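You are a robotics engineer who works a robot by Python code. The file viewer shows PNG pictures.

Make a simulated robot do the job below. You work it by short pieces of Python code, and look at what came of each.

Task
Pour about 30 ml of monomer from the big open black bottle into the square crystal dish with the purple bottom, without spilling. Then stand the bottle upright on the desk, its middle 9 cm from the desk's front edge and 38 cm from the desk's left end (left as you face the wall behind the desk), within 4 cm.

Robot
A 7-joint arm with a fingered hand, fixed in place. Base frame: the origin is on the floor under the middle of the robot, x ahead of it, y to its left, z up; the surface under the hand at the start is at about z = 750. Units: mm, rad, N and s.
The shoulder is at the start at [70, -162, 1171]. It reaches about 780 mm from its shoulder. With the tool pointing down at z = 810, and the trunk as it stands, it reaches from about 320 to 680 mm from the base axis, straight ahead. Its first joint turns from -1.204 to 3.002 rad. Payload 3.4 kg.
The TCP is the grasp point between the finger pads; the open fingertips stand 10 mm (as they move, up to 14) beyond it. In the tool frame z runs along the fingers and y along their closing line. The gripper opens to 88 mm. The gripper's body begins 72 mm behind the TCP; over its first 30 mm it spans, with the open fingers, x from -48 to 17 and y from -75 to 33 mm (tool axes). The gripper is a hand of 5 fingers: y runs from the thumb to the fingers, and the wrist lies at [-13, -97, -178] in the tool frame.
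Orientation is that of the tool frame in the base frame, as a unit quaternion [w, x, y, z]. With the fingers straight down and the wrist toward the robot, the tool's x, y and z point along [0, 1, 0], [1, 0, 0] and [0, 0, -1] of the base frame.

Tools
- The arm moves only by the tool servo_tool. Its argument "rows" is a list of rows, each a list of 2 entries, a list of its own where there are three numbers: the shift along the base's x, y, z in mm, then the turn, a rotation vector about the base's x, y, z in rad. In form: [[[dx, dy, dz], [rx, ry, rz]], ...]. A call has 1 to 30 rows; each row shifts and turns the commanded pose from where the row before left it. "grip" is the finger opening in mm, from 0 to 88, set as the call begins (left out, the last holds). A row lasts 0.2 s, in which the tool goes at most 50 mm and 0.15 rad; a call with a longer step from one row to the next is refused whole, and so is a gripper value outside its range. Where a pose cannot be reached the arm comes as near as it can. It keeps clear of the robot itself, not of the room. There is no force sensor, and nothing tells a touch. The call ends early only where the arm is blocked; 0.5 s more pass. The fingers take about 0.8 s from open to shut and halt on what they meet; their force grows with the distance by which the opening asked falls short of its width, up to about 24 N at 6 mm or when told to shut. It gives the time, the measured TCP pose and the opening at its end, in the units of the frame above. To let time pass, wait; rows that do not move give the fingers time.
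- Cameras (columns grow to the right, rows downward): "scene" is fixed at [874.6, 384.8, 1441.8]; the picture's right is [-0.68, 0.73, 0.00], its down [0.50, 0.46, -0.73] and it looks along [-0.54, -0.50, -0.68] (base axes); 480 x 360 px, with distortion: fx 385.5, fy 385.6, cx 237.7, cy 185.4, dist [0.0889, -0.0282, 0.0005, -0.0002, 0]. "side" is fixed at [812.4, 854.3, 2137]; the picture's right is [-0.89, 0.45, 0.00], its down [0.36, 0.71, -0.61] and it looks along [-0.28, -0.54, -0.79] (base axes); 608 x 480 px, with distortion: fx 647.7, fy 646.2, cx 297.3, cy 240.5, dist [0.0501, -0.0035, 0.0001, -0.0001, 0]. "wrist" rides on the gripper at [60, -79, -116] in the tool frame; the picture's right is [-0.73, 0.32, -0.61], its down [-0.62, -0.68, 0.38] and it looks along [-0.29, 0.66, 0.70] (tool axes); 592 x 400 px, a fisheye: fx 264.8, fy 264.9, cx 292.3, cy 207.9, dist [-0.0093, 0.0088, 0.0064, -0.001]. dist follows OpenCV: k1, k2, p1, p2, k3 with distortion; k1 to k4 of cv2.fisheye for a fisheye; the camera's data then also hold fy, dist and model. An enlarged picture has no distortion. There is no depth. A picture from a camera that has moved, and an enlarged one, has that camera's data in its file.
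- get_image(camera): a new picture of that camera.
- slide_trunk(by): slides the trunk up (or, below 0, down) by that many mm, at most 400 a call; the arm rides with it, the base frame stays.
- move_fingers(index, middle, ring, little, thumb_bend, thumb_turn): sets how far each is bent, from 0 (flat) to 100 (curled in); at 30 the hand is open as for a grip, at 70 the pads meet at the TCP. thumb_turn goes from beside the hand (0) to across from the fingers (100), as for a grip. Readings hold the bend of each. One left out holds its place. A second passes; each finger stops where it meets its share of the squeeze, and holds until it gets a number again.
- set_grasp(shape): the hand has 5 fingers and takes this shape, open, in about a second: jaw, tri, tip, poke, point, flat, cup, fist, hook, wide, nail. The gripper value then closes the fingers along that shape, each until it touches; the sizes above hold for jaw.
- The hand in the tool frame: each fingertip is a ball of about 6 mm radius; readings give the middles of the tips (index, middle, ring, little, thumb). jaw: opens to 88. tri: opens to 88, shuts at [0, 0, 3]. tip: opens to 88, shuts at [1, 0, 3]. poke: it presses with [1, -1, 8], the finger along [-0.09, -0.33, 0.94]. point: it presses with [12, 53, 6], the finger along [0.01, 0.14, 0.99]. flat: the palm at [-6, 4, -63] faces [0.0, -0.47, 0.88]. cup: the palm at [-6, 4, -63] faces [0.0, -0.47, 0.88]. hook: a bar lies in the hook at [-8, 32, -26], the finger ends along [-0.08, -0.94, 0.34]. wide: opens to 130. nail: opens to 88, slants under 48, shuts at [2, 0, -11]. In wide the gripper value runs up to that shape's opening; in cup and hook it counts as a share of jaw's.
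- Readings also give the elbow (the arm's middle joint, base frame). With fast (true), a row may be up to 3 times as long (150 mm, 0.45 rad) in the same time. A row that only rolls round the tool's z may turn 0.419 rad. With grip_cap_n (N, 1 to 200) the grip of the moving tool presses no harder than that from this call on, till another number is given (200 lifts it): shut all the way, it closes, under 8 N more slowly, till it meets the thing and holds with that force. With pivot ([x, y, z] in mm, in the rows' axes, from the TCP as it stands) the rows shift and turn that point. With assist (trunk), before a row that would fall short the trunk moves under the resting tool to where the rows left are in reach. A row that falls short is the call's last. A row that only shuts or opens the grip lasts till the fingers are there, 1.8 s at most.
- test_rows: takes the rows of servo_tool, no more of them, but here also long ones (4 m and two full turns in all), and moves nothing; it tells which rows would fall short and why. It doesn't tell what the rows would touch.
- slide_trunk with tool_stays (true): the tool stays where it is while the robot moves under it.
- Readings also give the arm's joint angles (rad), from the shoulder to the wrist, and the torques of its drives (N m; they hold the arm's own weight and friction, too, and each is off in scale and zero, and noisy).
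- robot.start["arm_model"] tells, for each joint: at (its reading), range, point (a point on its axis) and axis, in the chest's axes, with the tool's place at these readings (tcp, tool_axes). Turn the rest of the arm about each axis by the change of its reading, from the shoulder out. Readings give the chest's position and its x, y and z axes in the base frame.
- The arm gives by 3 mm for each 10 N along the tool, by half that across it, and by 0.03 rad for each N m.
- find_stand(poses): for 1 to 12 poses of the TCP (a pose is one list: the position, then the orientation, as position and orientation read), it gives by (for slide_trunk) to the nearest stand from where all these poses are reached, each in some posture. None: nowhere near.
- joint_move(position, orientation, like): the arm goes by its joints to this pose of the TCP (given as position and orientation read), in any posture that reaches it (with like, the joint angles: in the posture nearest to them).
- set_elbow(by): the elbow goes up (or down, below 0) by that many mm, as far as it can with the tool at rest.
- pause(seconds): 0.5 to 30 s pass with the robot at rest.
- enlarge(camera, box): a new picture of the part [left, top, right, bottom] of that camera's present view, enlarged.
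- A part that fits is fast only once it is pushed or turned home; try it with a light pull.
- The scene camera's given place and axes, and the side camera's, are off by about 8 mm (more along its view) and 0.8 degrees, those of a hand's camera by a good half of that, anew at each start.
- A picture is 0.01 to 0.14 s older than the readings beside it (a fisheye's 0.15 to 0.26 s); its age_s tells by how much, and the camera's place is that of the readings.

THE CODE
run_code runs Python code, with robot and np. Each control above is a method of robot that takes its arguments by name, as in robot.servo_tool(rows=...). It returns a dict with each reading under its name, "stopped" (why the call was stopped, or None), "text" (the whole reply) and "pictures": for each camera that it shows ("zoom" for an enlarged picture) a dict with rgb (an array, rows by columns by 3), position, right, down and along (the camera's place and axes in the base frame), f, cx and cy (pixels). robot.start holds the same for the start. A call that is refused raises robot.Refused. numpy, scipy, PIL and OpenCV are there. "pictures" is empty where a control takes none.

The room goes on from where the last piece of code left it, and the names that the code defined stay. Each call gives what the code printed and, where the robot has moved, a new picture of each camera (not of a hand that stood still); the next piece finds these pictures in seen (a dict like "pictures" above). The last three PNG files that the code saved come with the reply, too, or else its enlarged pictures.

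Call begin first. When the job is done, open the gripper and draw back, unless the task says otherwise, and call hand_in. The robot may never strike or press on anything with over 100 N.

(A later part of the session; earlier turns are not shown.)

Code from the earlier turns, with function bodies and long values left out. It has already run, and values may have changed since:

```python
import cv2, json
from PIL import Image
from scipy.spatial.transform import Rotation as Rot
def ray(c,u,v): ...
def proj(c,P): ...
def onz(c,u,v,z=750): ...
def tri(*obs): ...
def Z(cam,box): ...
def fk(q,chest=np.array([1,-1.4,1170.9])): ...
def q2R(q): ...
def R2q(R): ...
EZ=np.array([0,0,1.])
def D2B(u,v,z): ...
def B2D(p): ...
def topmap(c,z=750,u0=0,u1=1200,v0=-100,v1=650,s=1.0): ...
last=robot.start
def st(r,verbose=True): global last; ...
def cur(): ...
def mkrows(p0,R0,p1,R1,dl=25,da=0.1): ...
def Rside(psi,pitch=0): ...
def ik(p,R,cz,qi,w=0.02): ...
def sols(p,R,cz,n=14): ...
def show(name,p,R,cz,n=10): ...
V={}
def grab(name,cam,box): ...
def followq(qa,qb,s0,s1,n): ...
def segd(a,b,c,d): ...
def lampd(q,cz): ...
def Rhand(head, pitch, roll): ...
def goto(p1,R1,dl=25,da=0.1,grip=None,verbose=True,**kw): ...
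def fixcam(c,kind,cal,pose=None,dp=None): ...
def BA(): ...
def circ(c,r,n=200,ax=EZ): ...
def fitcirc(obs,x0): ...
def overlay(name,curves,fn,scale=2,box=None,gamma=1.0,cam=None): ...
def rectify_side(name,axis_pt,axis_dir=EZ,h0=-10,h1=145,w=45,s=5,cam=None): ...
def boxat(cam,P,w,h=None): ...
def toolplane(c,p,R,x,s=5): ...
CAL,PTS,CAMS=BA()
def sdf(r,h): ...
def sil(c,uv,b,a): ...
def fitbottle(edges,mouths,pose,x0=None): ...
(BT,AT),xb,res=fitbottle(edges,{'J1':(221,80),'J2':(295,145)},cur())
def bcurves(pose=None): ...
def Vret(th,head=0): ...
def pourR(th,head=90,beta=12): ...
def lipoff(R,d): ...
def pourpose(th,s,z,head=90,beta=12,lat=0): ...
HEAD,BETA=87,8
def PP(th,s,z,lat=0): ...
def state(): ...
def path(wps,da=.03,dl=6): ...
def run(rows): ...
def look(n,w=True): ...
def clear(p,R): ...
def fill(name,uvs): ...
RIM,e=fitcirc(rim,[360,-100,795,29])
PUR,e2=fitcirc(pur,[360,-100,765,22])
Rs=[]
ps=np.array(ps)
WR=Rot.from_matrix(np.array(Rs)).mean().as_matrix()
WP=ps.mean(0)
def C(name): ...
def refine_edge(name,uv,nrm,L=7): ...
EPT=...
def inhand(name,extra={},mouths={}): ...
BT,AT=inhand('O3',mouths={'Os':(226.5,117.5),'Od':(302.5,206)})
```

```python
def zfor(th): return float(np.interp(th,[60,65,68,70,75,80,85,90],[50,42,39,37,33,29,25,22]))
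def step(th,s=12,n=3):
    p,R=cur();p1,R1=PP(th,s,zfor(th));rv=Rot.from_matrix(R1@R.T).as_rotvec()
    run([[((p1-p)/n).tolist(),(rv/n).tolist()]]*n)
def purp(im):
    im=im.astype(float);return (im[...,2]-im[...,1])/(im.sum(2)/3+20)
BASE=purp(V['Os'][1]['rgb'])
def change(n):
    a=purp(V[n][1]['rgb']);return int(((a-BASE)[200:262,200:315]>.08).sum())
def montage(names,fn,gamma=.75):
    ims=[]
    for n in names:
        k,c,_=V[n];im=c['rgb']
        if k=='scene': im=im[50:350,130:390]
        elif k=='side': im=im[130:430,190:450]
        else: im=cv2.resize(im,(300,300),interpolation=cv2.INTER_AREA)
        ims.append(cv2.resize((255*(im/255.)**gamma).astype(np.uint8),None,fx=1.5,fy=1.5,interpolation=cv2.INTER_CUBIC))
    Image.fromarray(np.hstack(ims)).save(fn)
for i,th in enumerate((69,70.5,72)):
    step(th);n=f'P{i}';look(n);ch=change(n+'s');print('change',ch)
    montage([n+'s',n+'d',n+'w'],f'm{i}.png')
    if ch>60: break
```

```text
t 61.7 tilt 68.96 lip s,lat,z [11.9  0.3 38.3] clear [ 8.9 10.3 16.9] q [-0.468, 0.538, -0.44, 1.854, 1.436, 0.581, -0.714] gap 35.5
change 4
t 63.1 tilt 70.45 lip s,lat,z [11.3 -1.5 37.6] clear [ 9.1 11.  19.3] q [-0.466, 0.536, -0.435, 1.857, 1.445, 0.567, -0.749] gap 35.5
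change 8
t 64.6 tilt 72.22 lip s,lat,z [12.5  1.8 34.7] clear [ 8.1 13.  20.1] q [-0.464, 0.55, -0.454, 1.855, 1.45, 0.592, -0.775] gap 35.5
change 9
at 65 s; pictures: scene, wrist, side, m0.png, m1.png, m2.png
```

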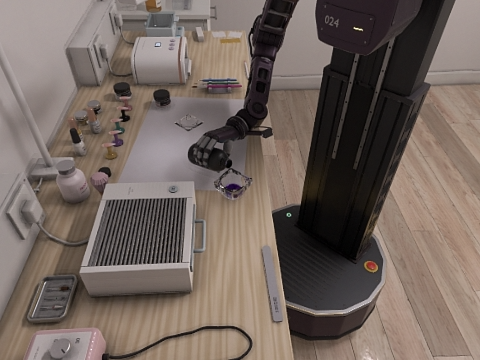

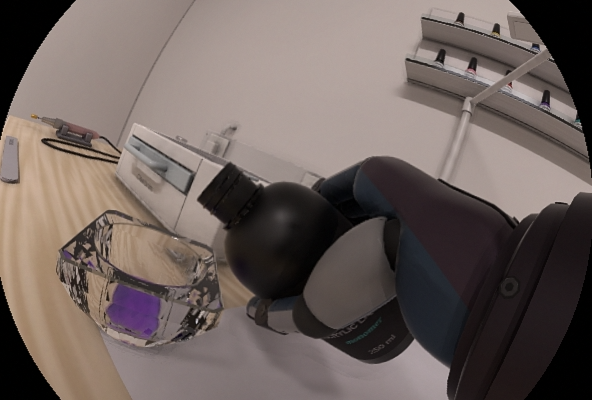

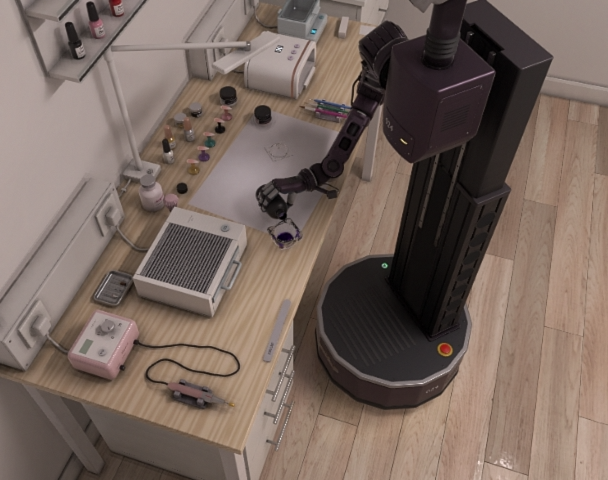

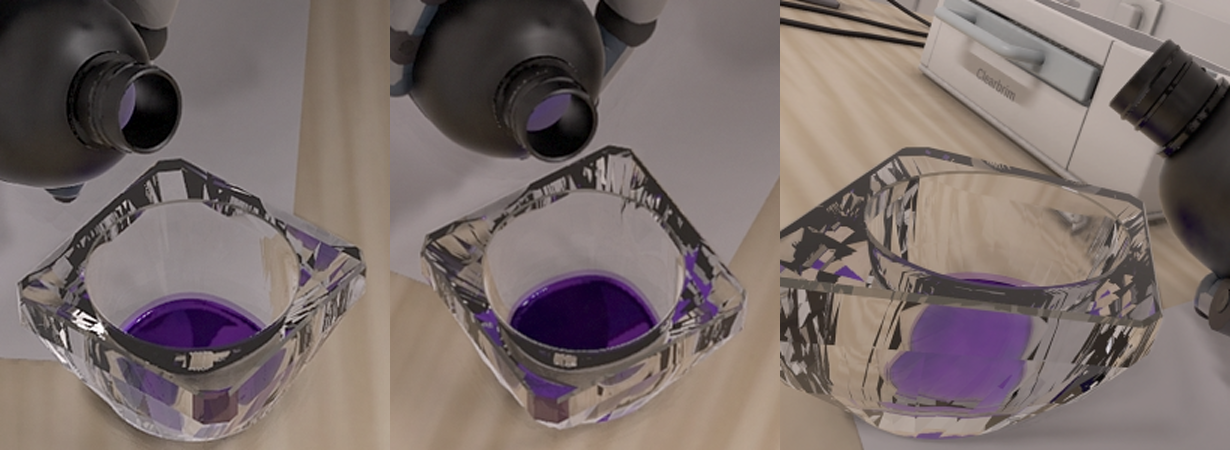

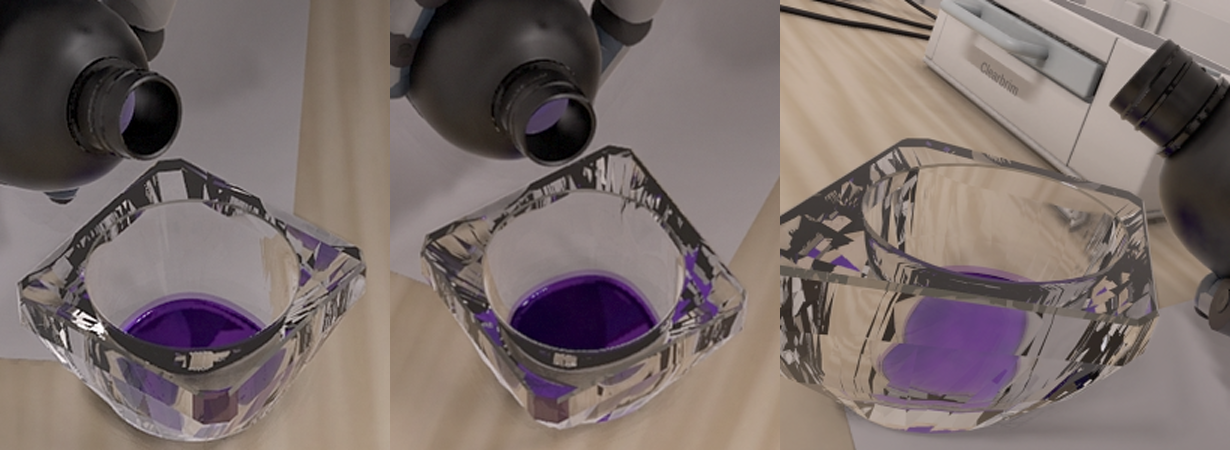

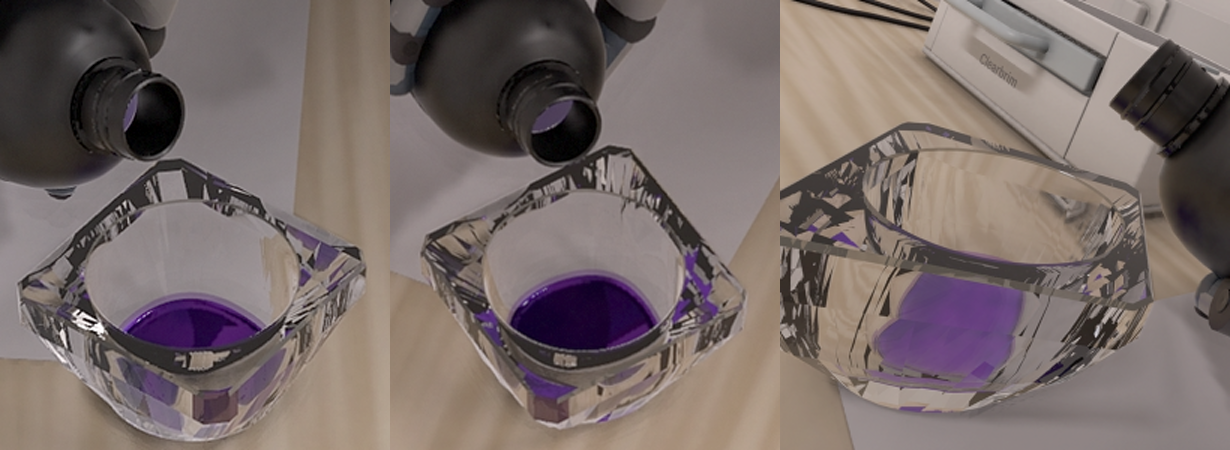

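```python
DD=np.array([np.cos(np.radians(HEAD)),np.sin(np.radians(HEAD)),0]);TAX=np.cross(EZ,DD)
def tilt(deg,dz=0,ds=0,dlat=0,n=2):
    p,R=cur();pv=lipoff(R,DD)
    sh=(EZ*dz+DD*ds+TAX*dlat)/n
    r=st(robot.servo_tool(rows=[[sh.tolist(),(TAX*np.radians(deg)/n).tolist()]]*n,pivot=pv.tolist()),False)
    if r['stopped']: print('STOP',r['text'])
    state()
for i in range(3):
    tilt(1.25,-.8,.2,-.4);n=f'Q{i}';look(n);ch=change(n+'s');print('change',ch)
    montage([n+'s',n+'d',n+'w'],f'm{i}.png')
    if ch>60: break
```

```text
t 66.0 tilt 73.37 lip s,lat,z [11.7  0.3 35. ] clear [ 8.9 13.1 22.8] q [-0.469, 0.543, -0.443, 1.866, 1.47, 0.581, -0.822] gap 35.5
change 7
t 67.4 tilt 74.48 lip s,lat,z [11.9 -0.1 33.9] clear [ 8.7 13.9 24.1] q [-0.469, 0.539, -0.443, 1.866, 1.468, 0.581, -0.841] gap 35.5
change 15
t 68.6 tilt 75.67 lip s,lat,z [11.  -0.6 31.6] clear [ 7.1 13.7 24.3] q [-0.468, 0.534, -0.44, 1.868, 1.47, 0.581, -0.871] gap 35.5
change 17
at 69 s; pictures: scene, wrist, side, m0.png, m1.png, m2.png
```

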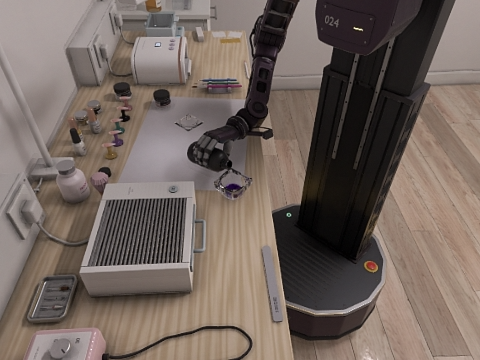

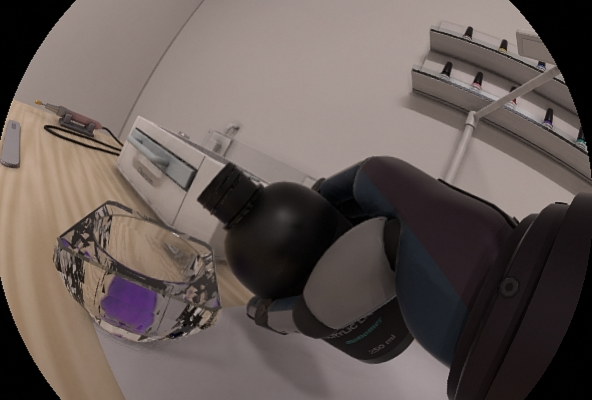

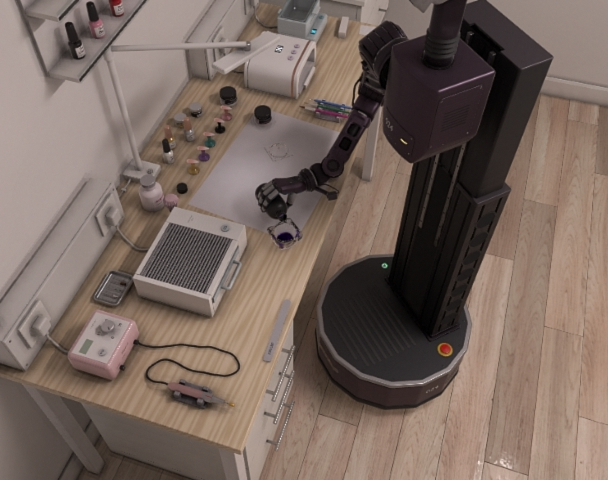

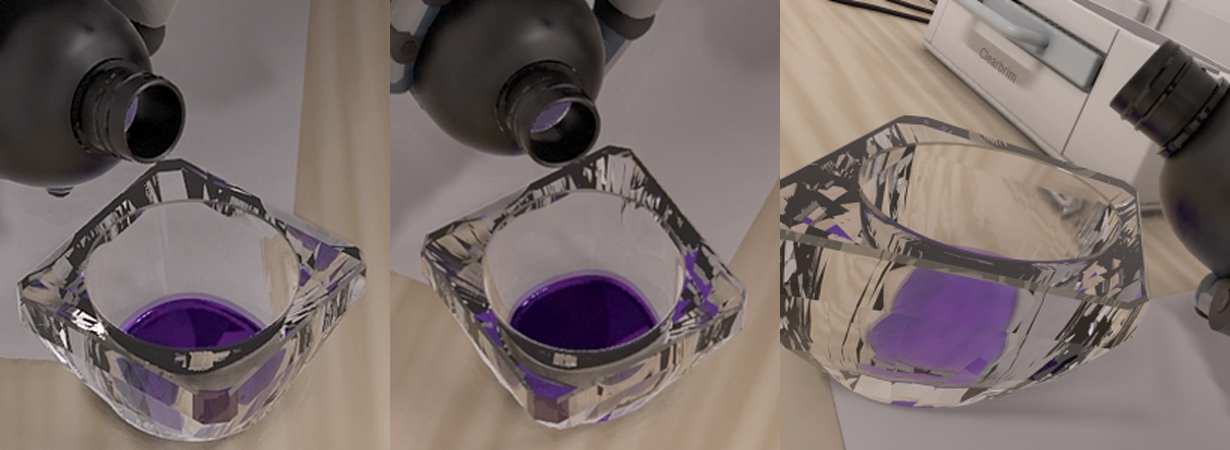

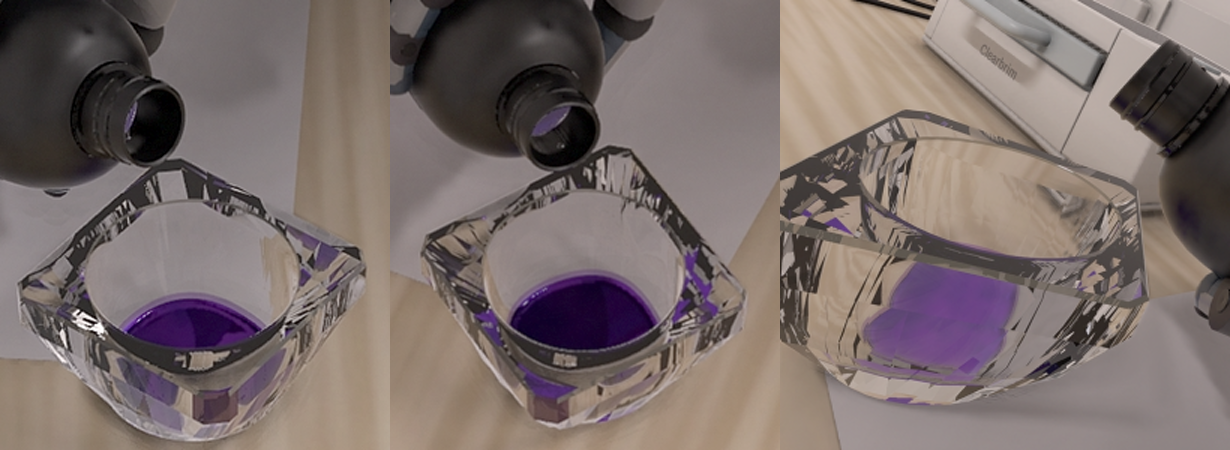

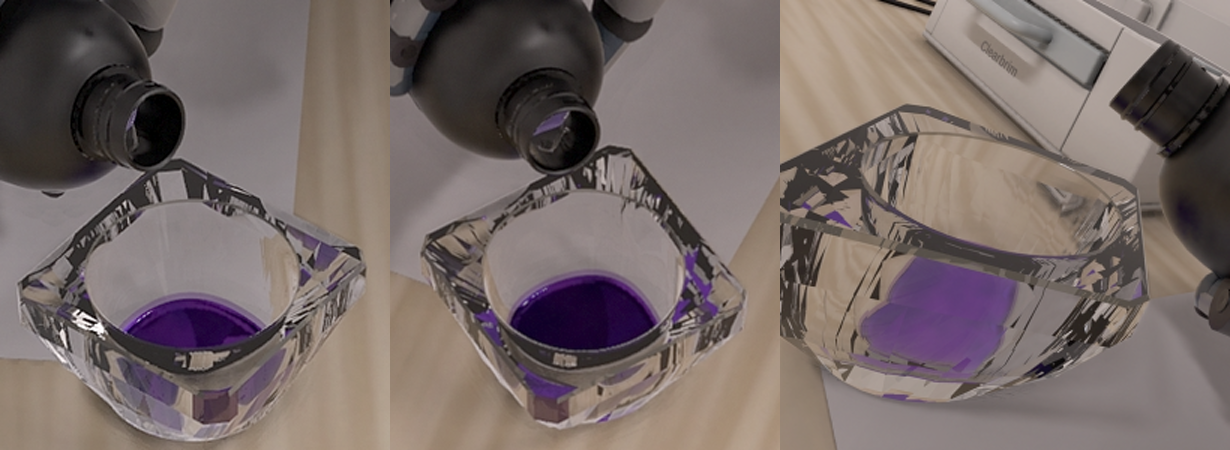

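```python
tilt(1.0,-.3,0,0);n='R0';look(n);print(change(n+'s'));montage([n+'s',n+'d',n+'w'],'m0.png')
st(robot.pause(seconds=1.5),False);n='R1';look(n);print(change(n+'s'));montage([n+'s',n+'d',n+'w'],'m1.png')
```

```text
t 69.8 tilt 76.71 lip s,lat,z [11.6 -1.1 33.1] clear [ 9.5 14.9 28.1] q [-0.473, 0.532, -0.433, 1.876, 1.48, 0.576, -0.901] gap 35.5
20
11
at 72 s; pictures: scene, wrist, side, m0.png, m1.png
```

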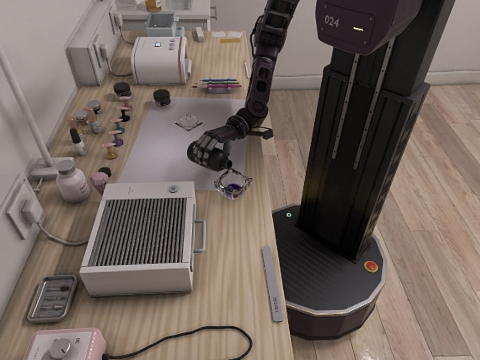

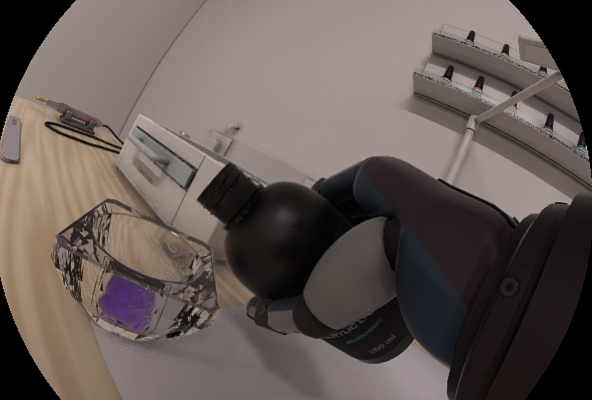

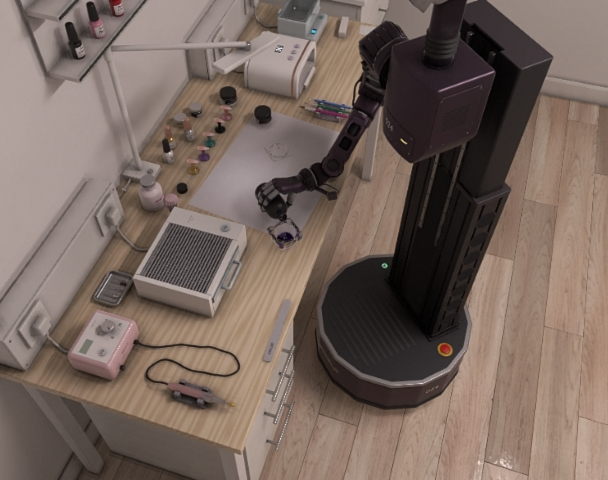

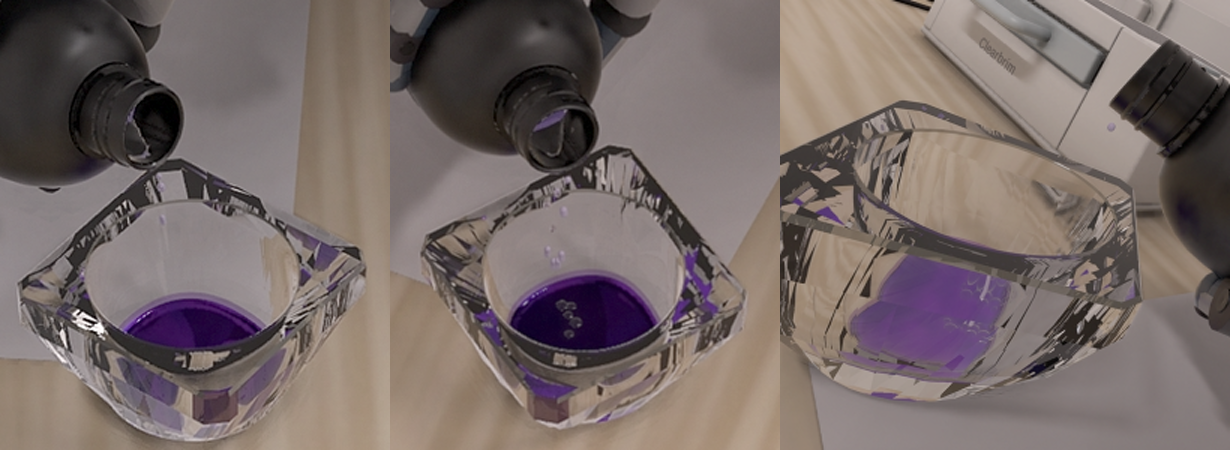

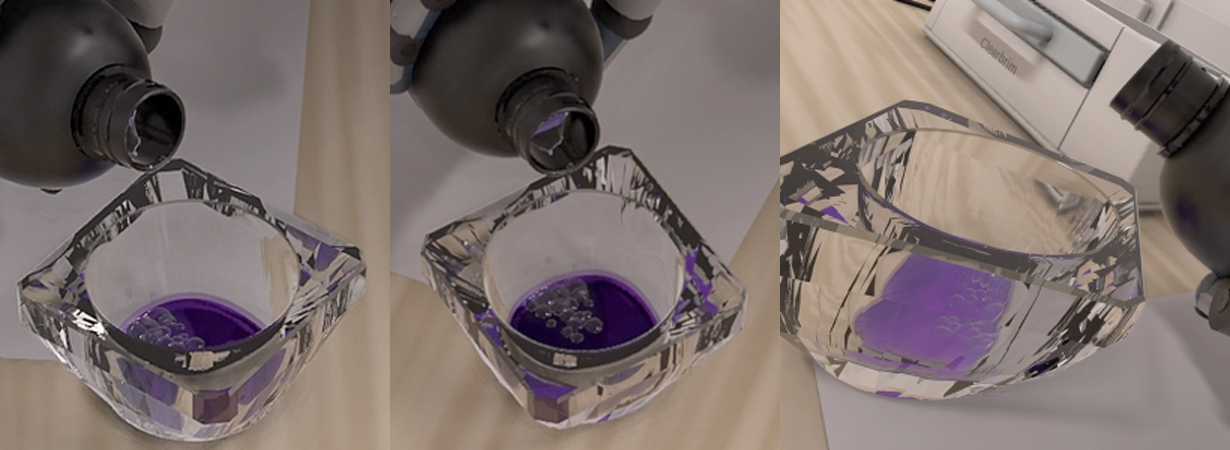

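```python
tilt(1.2,0,4,.5,n=3);n='S0';look(n);montage([n+'s',n+'d',n+'w'],'m0.png')
st(robot.pause(seconds=2),False);n='S1';look(n);montage([n+'s',n+'d',n+'w'],'m1.png')
st(robot.pause(seconds=3),False);n='S2';look(n);montage([n+'s',n+'d',n+'w'],'m2.png');state()
```

```text
t 73.0 tilt 77.88 lip s,lat,z [ 7.7 -0.5 31.8] clear [ 7.7 11.7 29.3] q [-0.476, 0.518, -0.431, 1.887, 1.494, 0.571, -0.949] gap 35.5
t 79.9 tilt 77.73 lip s,lat,z [ 8.  -0.4 32.1] clear [ 7.9 11.9 29.3] q [-0.476, 0.518, -0.431, 1.887, 1.494, 0.571, -0.949] gap 35.5
at 80 s; pictures: scene, wrist, side, m0.png, m1.png, m2.png
```

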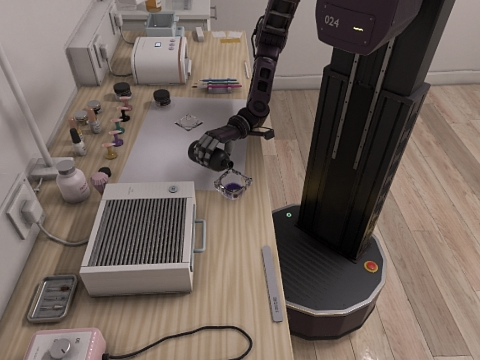

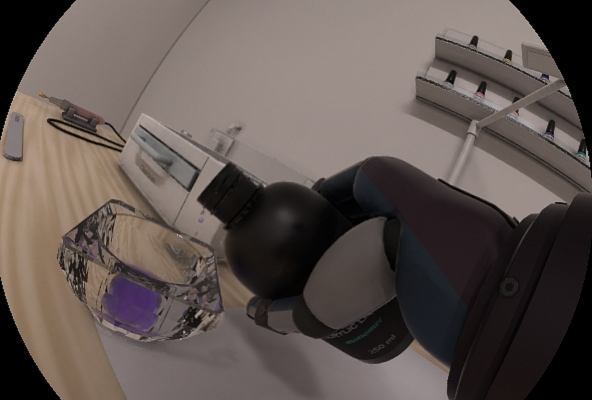

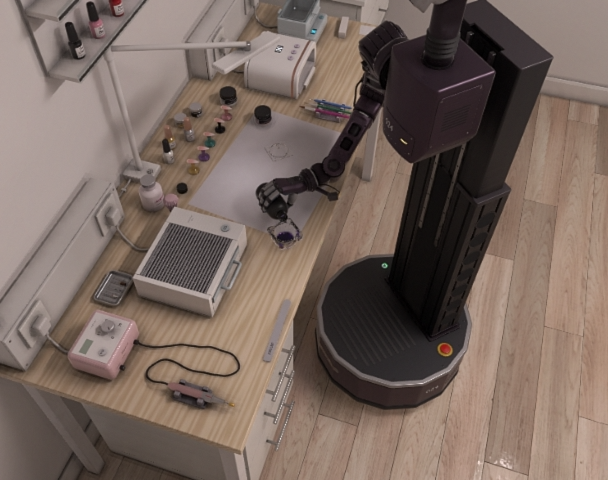

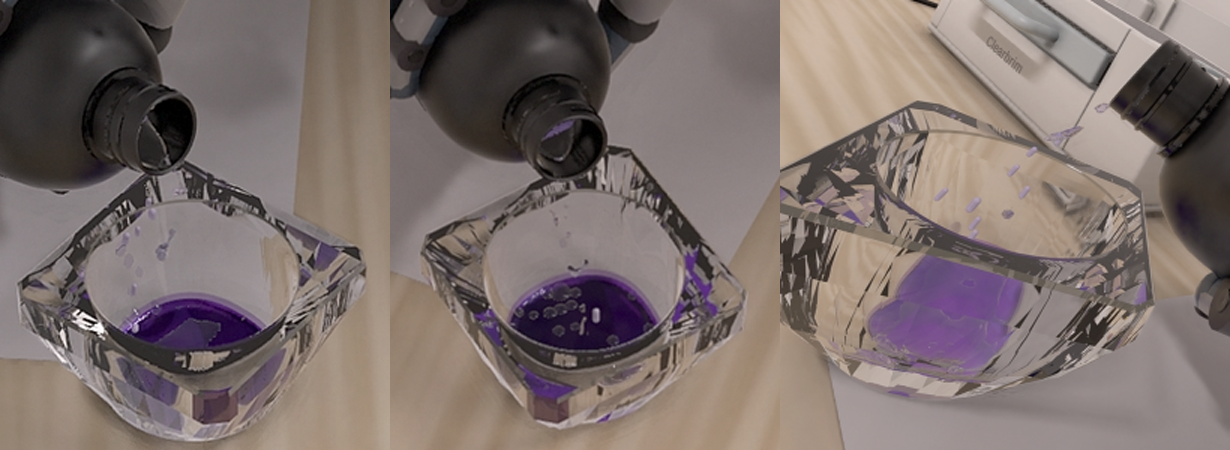

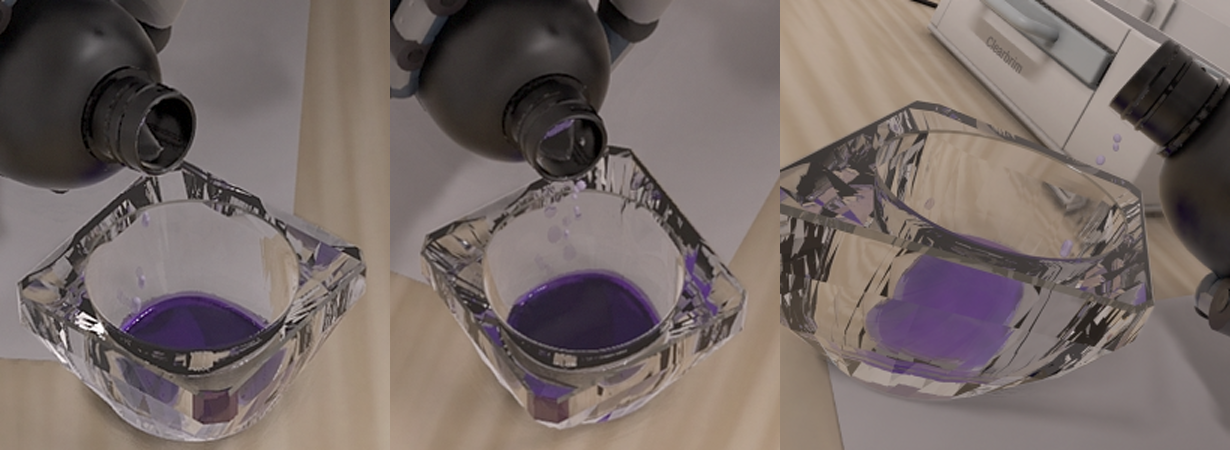

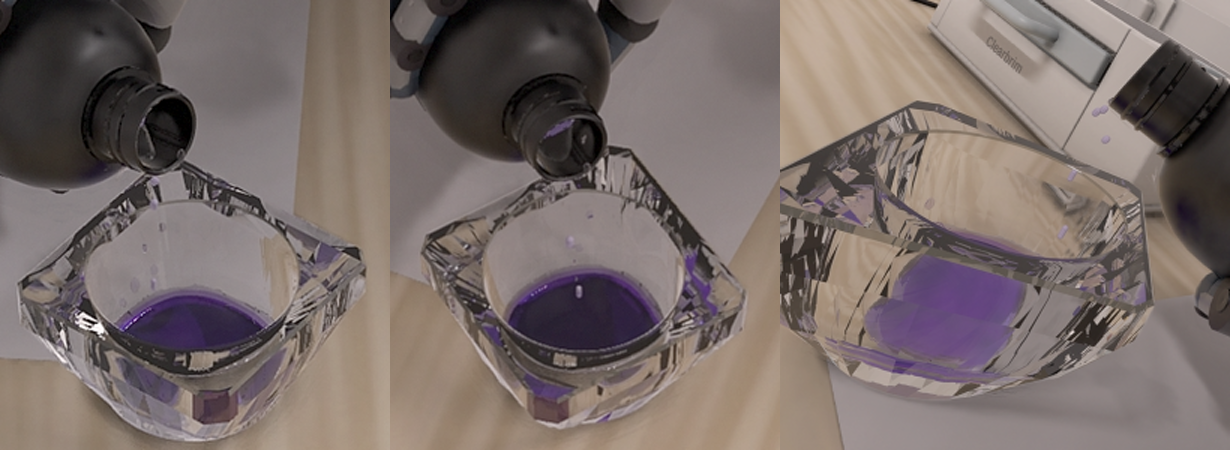

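```python
tilt(0,.5,4,0,n=3);n='T0';look(n)
def big(n,fn,curves=[]):
    a=overlay(n+'s',curves,None,4,[170,170,345,310],gamma=.75);b=overlay(n+'d',curves,None,4,[235,245,400,385],gamma=.75)
    Image.fromarray(np.hstack([a,b])).save(fn)
big('Q2','m0.png');big(n,'m1.png');overlay(n+'w',[],'m2.png',2,[50,100,560,520],gamma=.8);
```

```text
t 85.2 tilt 77.73 lip s,lat,z [ 4.2  0.1 33.7] clear [ 8.3  8.5 30.9] q [-0.475, 0.508, -0.433, 1.89, 1.499, 0.569, -0.967] gap 35.5
at 86 s; pictures: scene, wrist, side, m0.png, m1.png, m2.png
```

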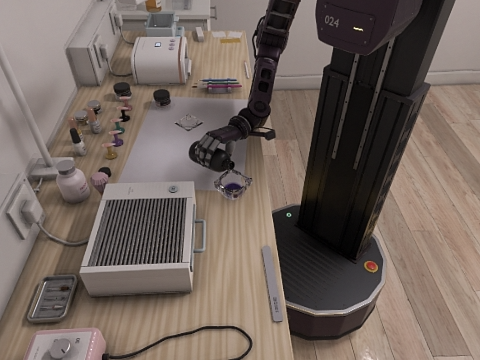

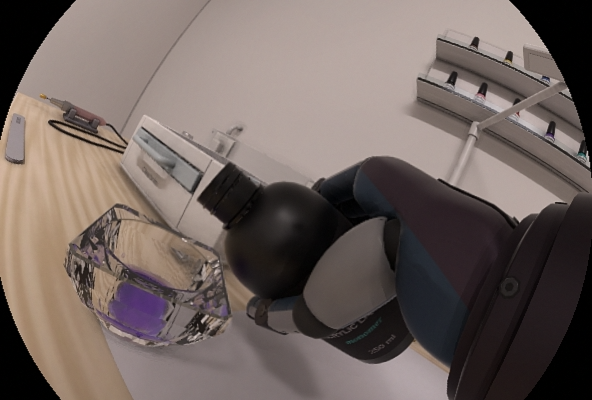

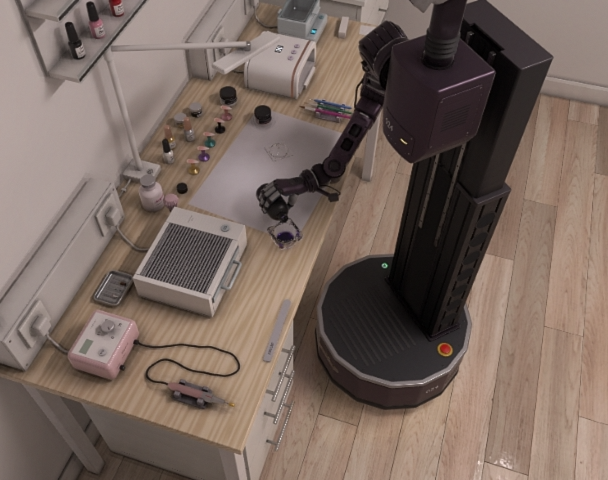

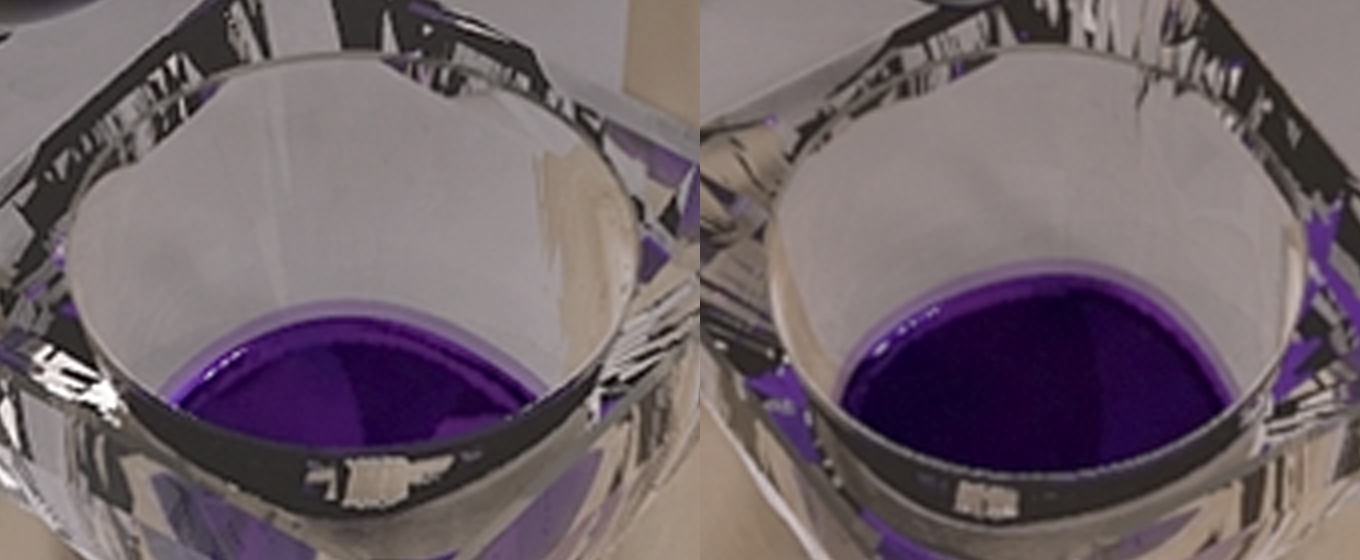

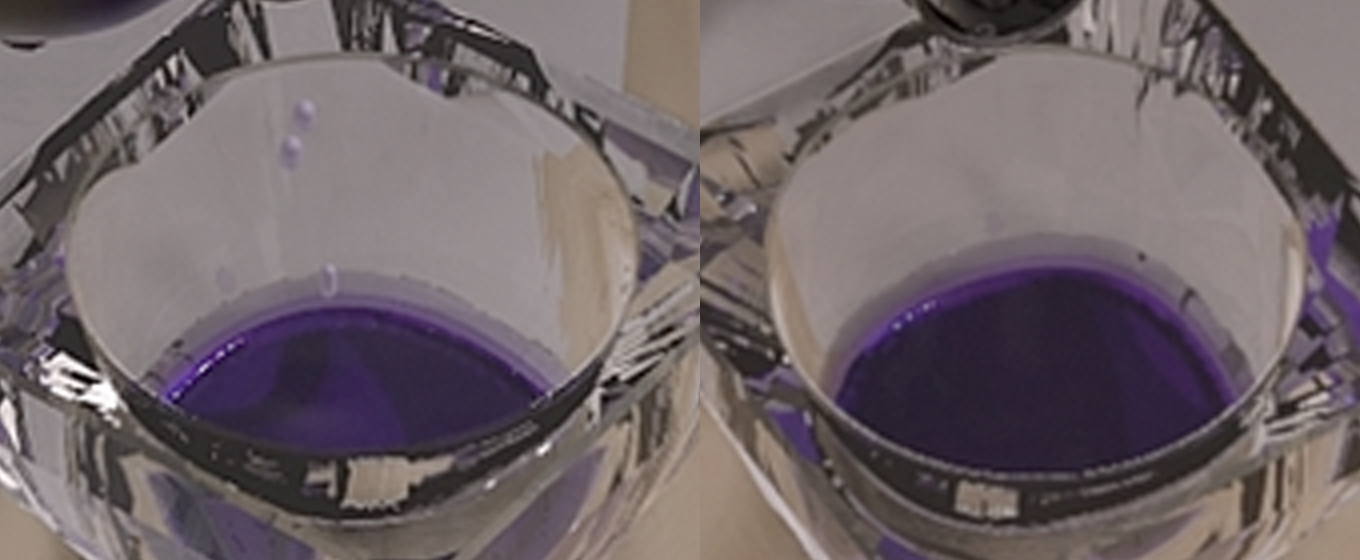

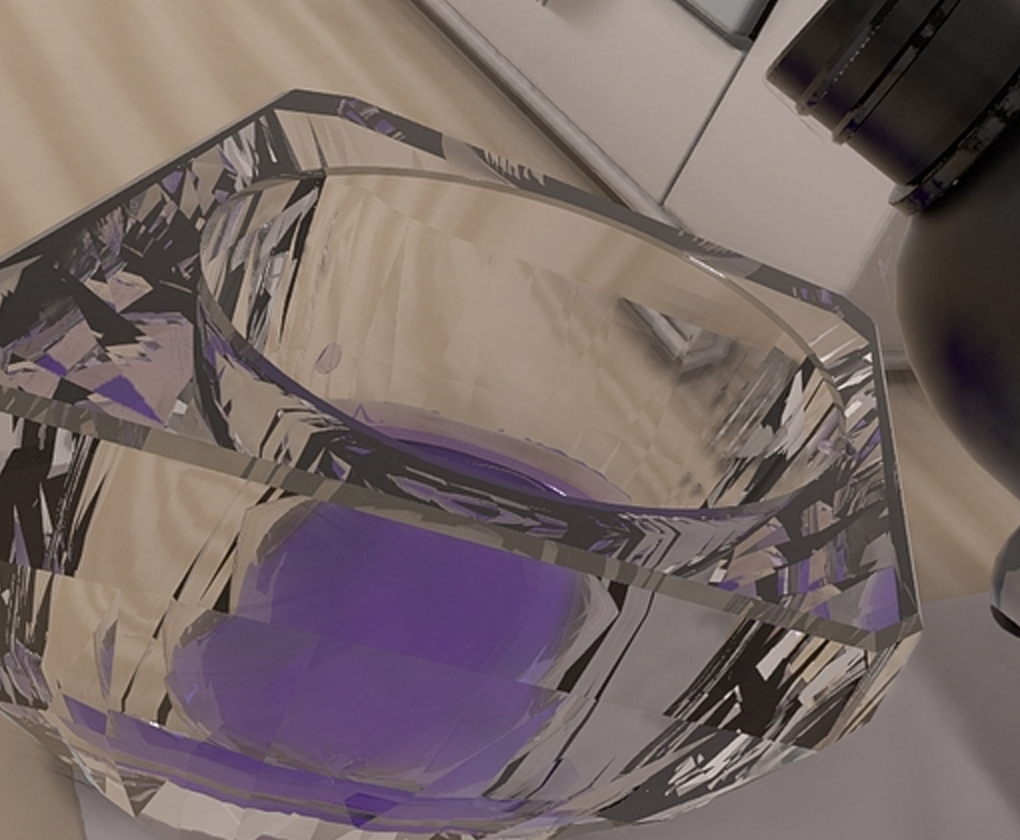

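```python
def rz(z): return PUR[3]+(z-PUR[2])*(RIM[3]-PUR[3])/(RIM[2]-PUR[2])
def cz_(z): return np.array([*(PUR[:2]+(RIM[:2]-PUR[:2])*(z-PUR[2])/(RIM[2]-PUR[2])),z])
def vol(z,z0=None):
    z0=z0 or PUR[2]-.7;zz=np.linspace(z0,z,100);return np.trapezoid(np.pi*rz(zz)**2,zz)/1000 if hasattr(np,'trapezoid') else np.trapz(np.pi*rz(zz)**2,zz)/1000
for z in range(762,784,2):
    cs_=circ(cz_(z),rz(z),400);a=proj(C('T0s'),cs_);b=proj(C('T0d'),cs_);i=a[:,1].argmin();j=b[:,1].argmin()
    print(z,round(rz(z),1),'ml',round(vol(z),1),'scene top',a[i].round(1),'side top',b[j].round(1))
for k in 'sd':
    a=proj(C('T0'+k),circ(RIM[:3],RIM[3],400));print(a[a[:,1].argmin()],a[a[:,1].argmax()])
def prof(n):
    out=[]
    for k,x0,x1,y0,y1 in (('s',245,268,195,252),('d',312,335,265,320)):
        im=V[n+k][1]['rgb'].astype(float);b=V['Q2'+k][1]['rgb'].astype(float)
        f=lambda m:(m[y0:y1,x0:x1,2]/m[y0:y1,x0:x1,1].clip(1))
        d=np.median(f(im)-f(b),axis=1);out.append(dict(zip(range(y0,y1),(d*100).round().astype(int).tolist())))
    return out
for o in prof('T0'): print(o)
```

```text
762 22.7 ml 1.7 scene top [260.1 246.7] side top [320.9 311. ]
764 23.3 ml 5.0 scene top [260.  242.5] side top [320.8 307.4]
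766 23.8 ml 8.5 scene top [259.9 238.3] side top [320.7 303.7]
768 24.3 ml 12.1 scene top [259.9 234.1] side top [320.6 300.1]
770 24.8 ml 15.9 scene top [259.8 229.9] side top [320.6 296.4]
772 25.3 ml 19.8 scene top [259.8 225.7] side top [320.5 292.7]
774 25.8 ml 23.9 scene top [259.7 221.5] side top [320.4 289.1]
776 26.4 ml 28.2 scene top [259.6 217.3] side top [320.3 285.4]
778 26.9 ml 32.7 scene top [259.6 213.1] side top [320.2 281.7]
780 27.4 ml 37.3 scene top [259.5 208.9] side top [320.1 278.1]
782 27.9 ml 42.1 scene top [259.5 204.6] side top [320.  274.4]
[259.179 184.339] [259.149 283.392]
[319.634 256.773] [319.525 365.289]
{195: 1, 196: 1, 197: 1, 198: 0, 199: 0, 200: 0, 201: 0, 202: 0, 203: -1, 204: 0, 205: 0, 206: 0, 207: 0, 208: 0, 209: 0, 210: 1, 211: 0, 212: 0, 213: 0, 214: 0, 215: 0, 216: 0, 217: 0, 218: 0, 219: 0, 220: 0, 221: 0, 222: 1, 223: 1, 224: 0, 225: 0, 226: 0, 227: 0, 228: 0, 229: 0, 230: 0, 231: 0, 232: 0, 233: 0, 234: 0, 235: 0, 236: 0, 237: 1, 238: 5, 239: 9, 240: 12, 241: 13, 242: 17, 243: 24, 244: 37, 245: 29, 246: 31, 247: 133, 248: 166, 249: 50, 250: -1057, 251: -603}
{265: 0, 266: 0, 267: 0, 268: 0, 269: 0, 270: 0, 271: 0, 272: 0, 273: -1, 274: -1, 275: 0, 276: 0, 277: -1, 278: 0, 279: 0, 280: 0, 281: 0, 282: 0, 283: 0, 284: 0, 285: -1, 286: -1, 287: 0, 288: 0, 289: 0, 290: 0, 291: -1, 292: -1, 293: 0, 294: -1, 295: 0, 296: 0, 297: 0, 298: 0, 299: 0, 300: 0, 301: 0, 302: 1, 303: 3, 304: 6, 305: 10, 306: 12, 307: 16, 308: 25, 309: 32, 310: 27, 311: 33, 312: 94, 313: 94, 314: -89, 315: -444, 316: -492, 317: -625, 318: -791, 319: -1941}
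at 86 s; pictures: none, as the robot has not moved
```

```python
def level(n):
    res=[]
    for k,x0,x1,y0,y1,ys in (('s',240,280,195,246,(246.7,204.6)),('d',305,338,266,310,(311.0,274.4))):
        im=V[n+k][1]['rgb'].astype(float);b=V['Q2'+k][1]['rgb'].astype(float)
        f=lambda m:(m[y0:y1,x0:x1,2]/m[y0:y1,x0:x1,1].clip(1))
        d=np.median(f(im)-f(b),axis=1)
        i=len(d)-1
        while i>0 and d[i-1]>.035: i-=1
        y=y0+i-(d[i]-.035)/max(d[i]-d[i-1],1e-6)-.7
        z=762+20*(y-ys[0])/(ys[1]-ys[0]);res.append((round(y,1),round(z,1),round(vol(z),1)))
    print(n,'t',last['time'],res);return np.mean([r[2] for r in res])
level('T0')
tilt(1.5,-.8,0,0,n=3);n='U0';look(n);level(n);montage([n+'s',n+'d',n+'w'],'m0.png')
st(robot.pause(seconds=2),False);n='U1';look(n);level(n);montage([n+'s',n+'d',n+'w'],'m1.png')
st(robot.pause(seconds=2),False);n='U2';look(n);level(n);big(n,'m2.png')
```

```text
T0 t 85.2 [(np.float64(237.7), np.float64(766.3), np.float64(9.0)), (np.float64(302.4), np.float64(766.7), np.float64(9.7))]
t 86.7 tilt 79.37 lip s,lat,z [ 3.4  0.3 32.4] clear [ 8.   8.6 33.2] q [-0.476, 0.499, -0.429, 1.895, 1.513, 0.562, -1.016] gap 35.5
U0 t 86.7 [(np.float64(238.6), np.float64(765.9), np.float64(8.2)), (np.float64(299.8), np.float64(768.1), np.float64(12.3))]
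U1 t 89.6 [(np.float64(227.1), np.float64(771.3), np.float64(18.4)), (np.float64(293.5), np.float64(771.5), np.float64(18.9))]
U2 t 92.5 [(np.float64(226.7), np.float64(771.5), np.float64(18.8)), (np.float64(293.4), np.float64(771.6), np.float64(19.1))]
at 93 s; pictures: scene, wrist, side, m0.png, m1.png, m2.png
```

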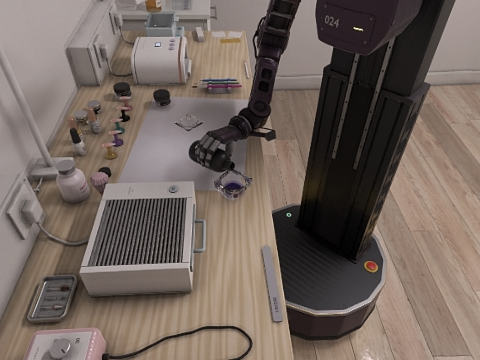

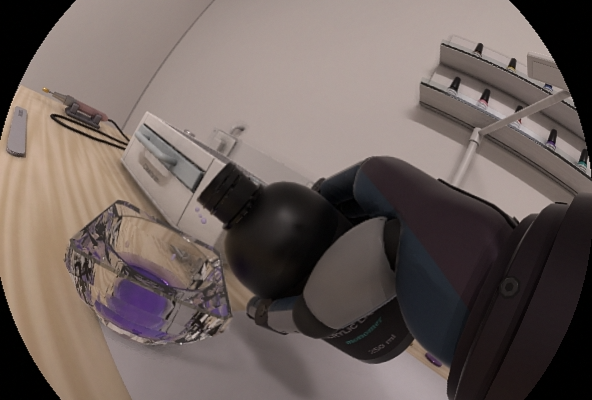

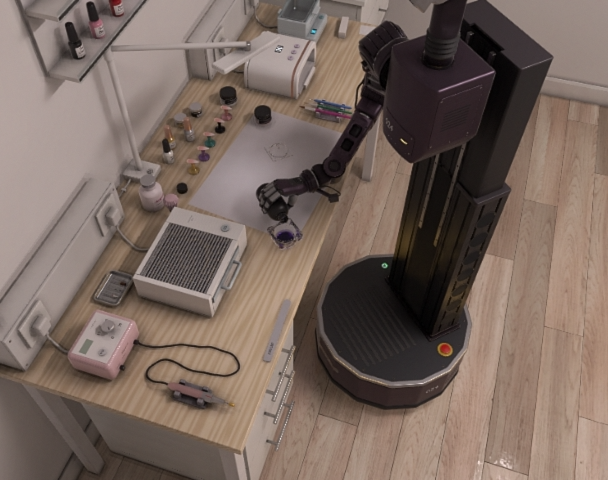

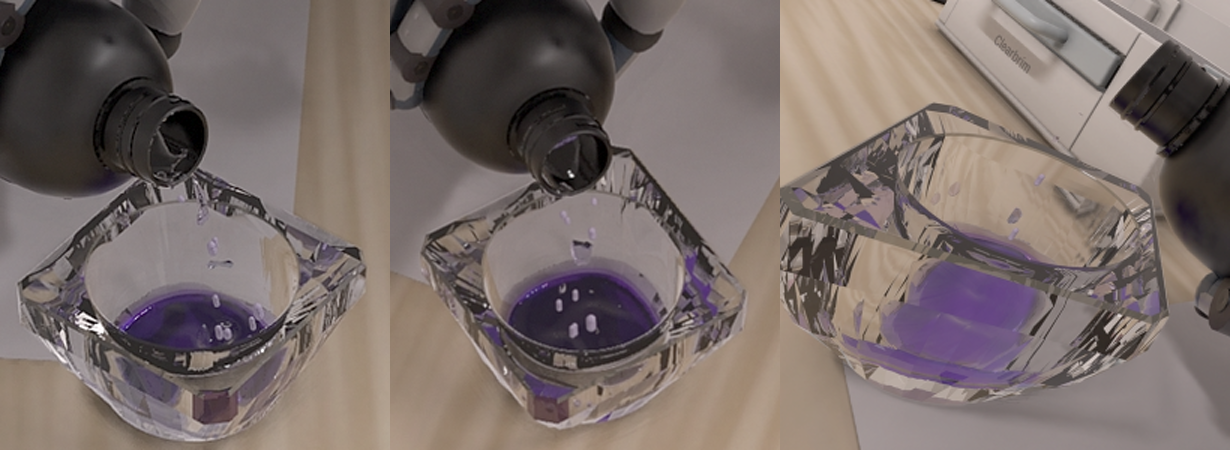

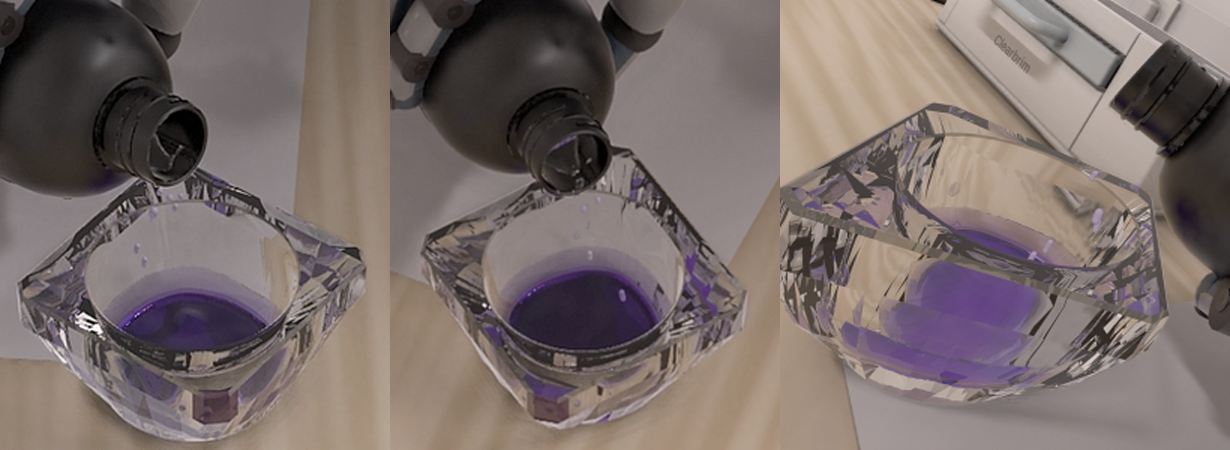

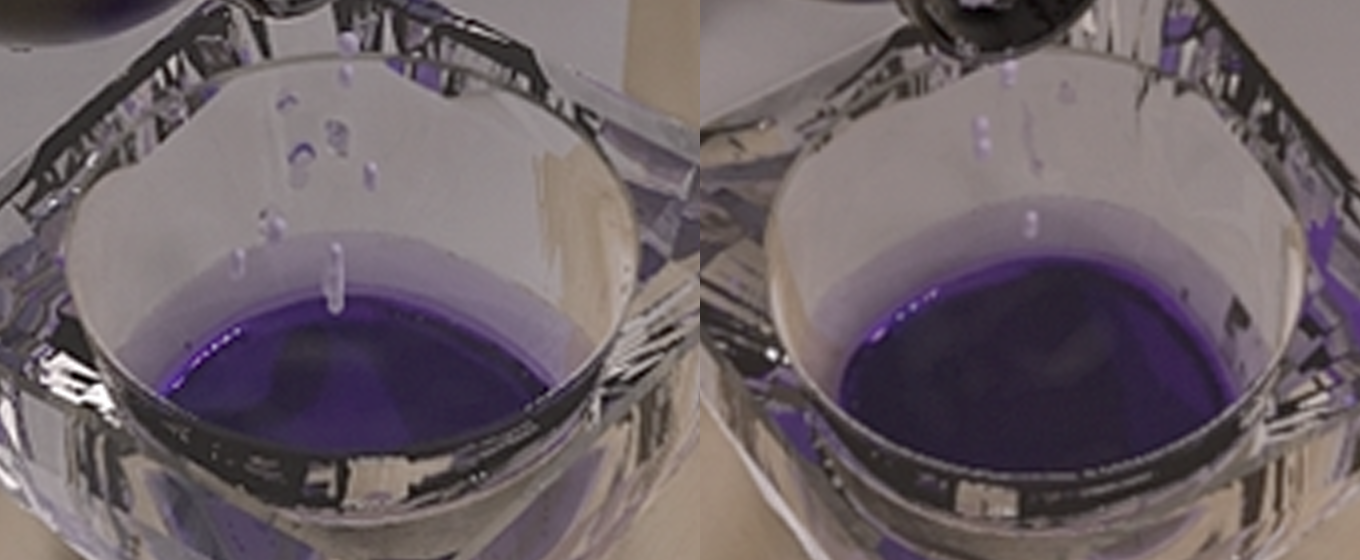

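```python
look('U3',False);level('U3')
tilt(1.0,-.6,0,0,n=3)
for i in range(3):
    st(robot.pause(seconds=1.2),False);n=f'W{i}';look(n,i==2);v=level(n)
    if v>29.5: break
if v>29.5: tilt(-5,4,0,0,n=3)
big(n,'m2.png');state()
```

```text
U3 t 92.5 [(np.float64(225.0), np.float64(772.3), np.float64(20.5)), (np.float64(292.3), np.float64(772.2), np.float64(20.3))]
t 98.2 tilt 80.39 lip s,lat,z [ 3.9  0.3 30.8] clear [ 7.4  9.4 33.9] q [-0.478, 0.497, -0.428, 1.899, 1.513, 0.564, -1.038] gap 35.7
W0 t 99.5 [(np.float64(223.6), np.float64(773.0), np.float64(21.9)), (np.float64(289.5), np.float64(773.7), np.float64(23.4))]
W1 t 101.1 [(np.float64(222.9), np.float64(773.3), np.float64(22.5)), (np.float64(289.2), np.float64(773.9), np.float64(23.8))]
W2 t 102.8 [(np.float64(221.9), np.float64(773.8), np.float64(23.5)), (np.float64(288.9), np.float64(774.1), np.float64(24.1))]
t 102.8 tilt 80.54 lip s,lat,z [ 3.8  0.1 30.7] clear [ 7.4  9.4 34.1] q [-0.478, 0.497, -0.426, 1.899, 1.513, 0.564, -1.038] gap 35.7
at 103 s; pictures: scene, wrist, side, m2.png
```

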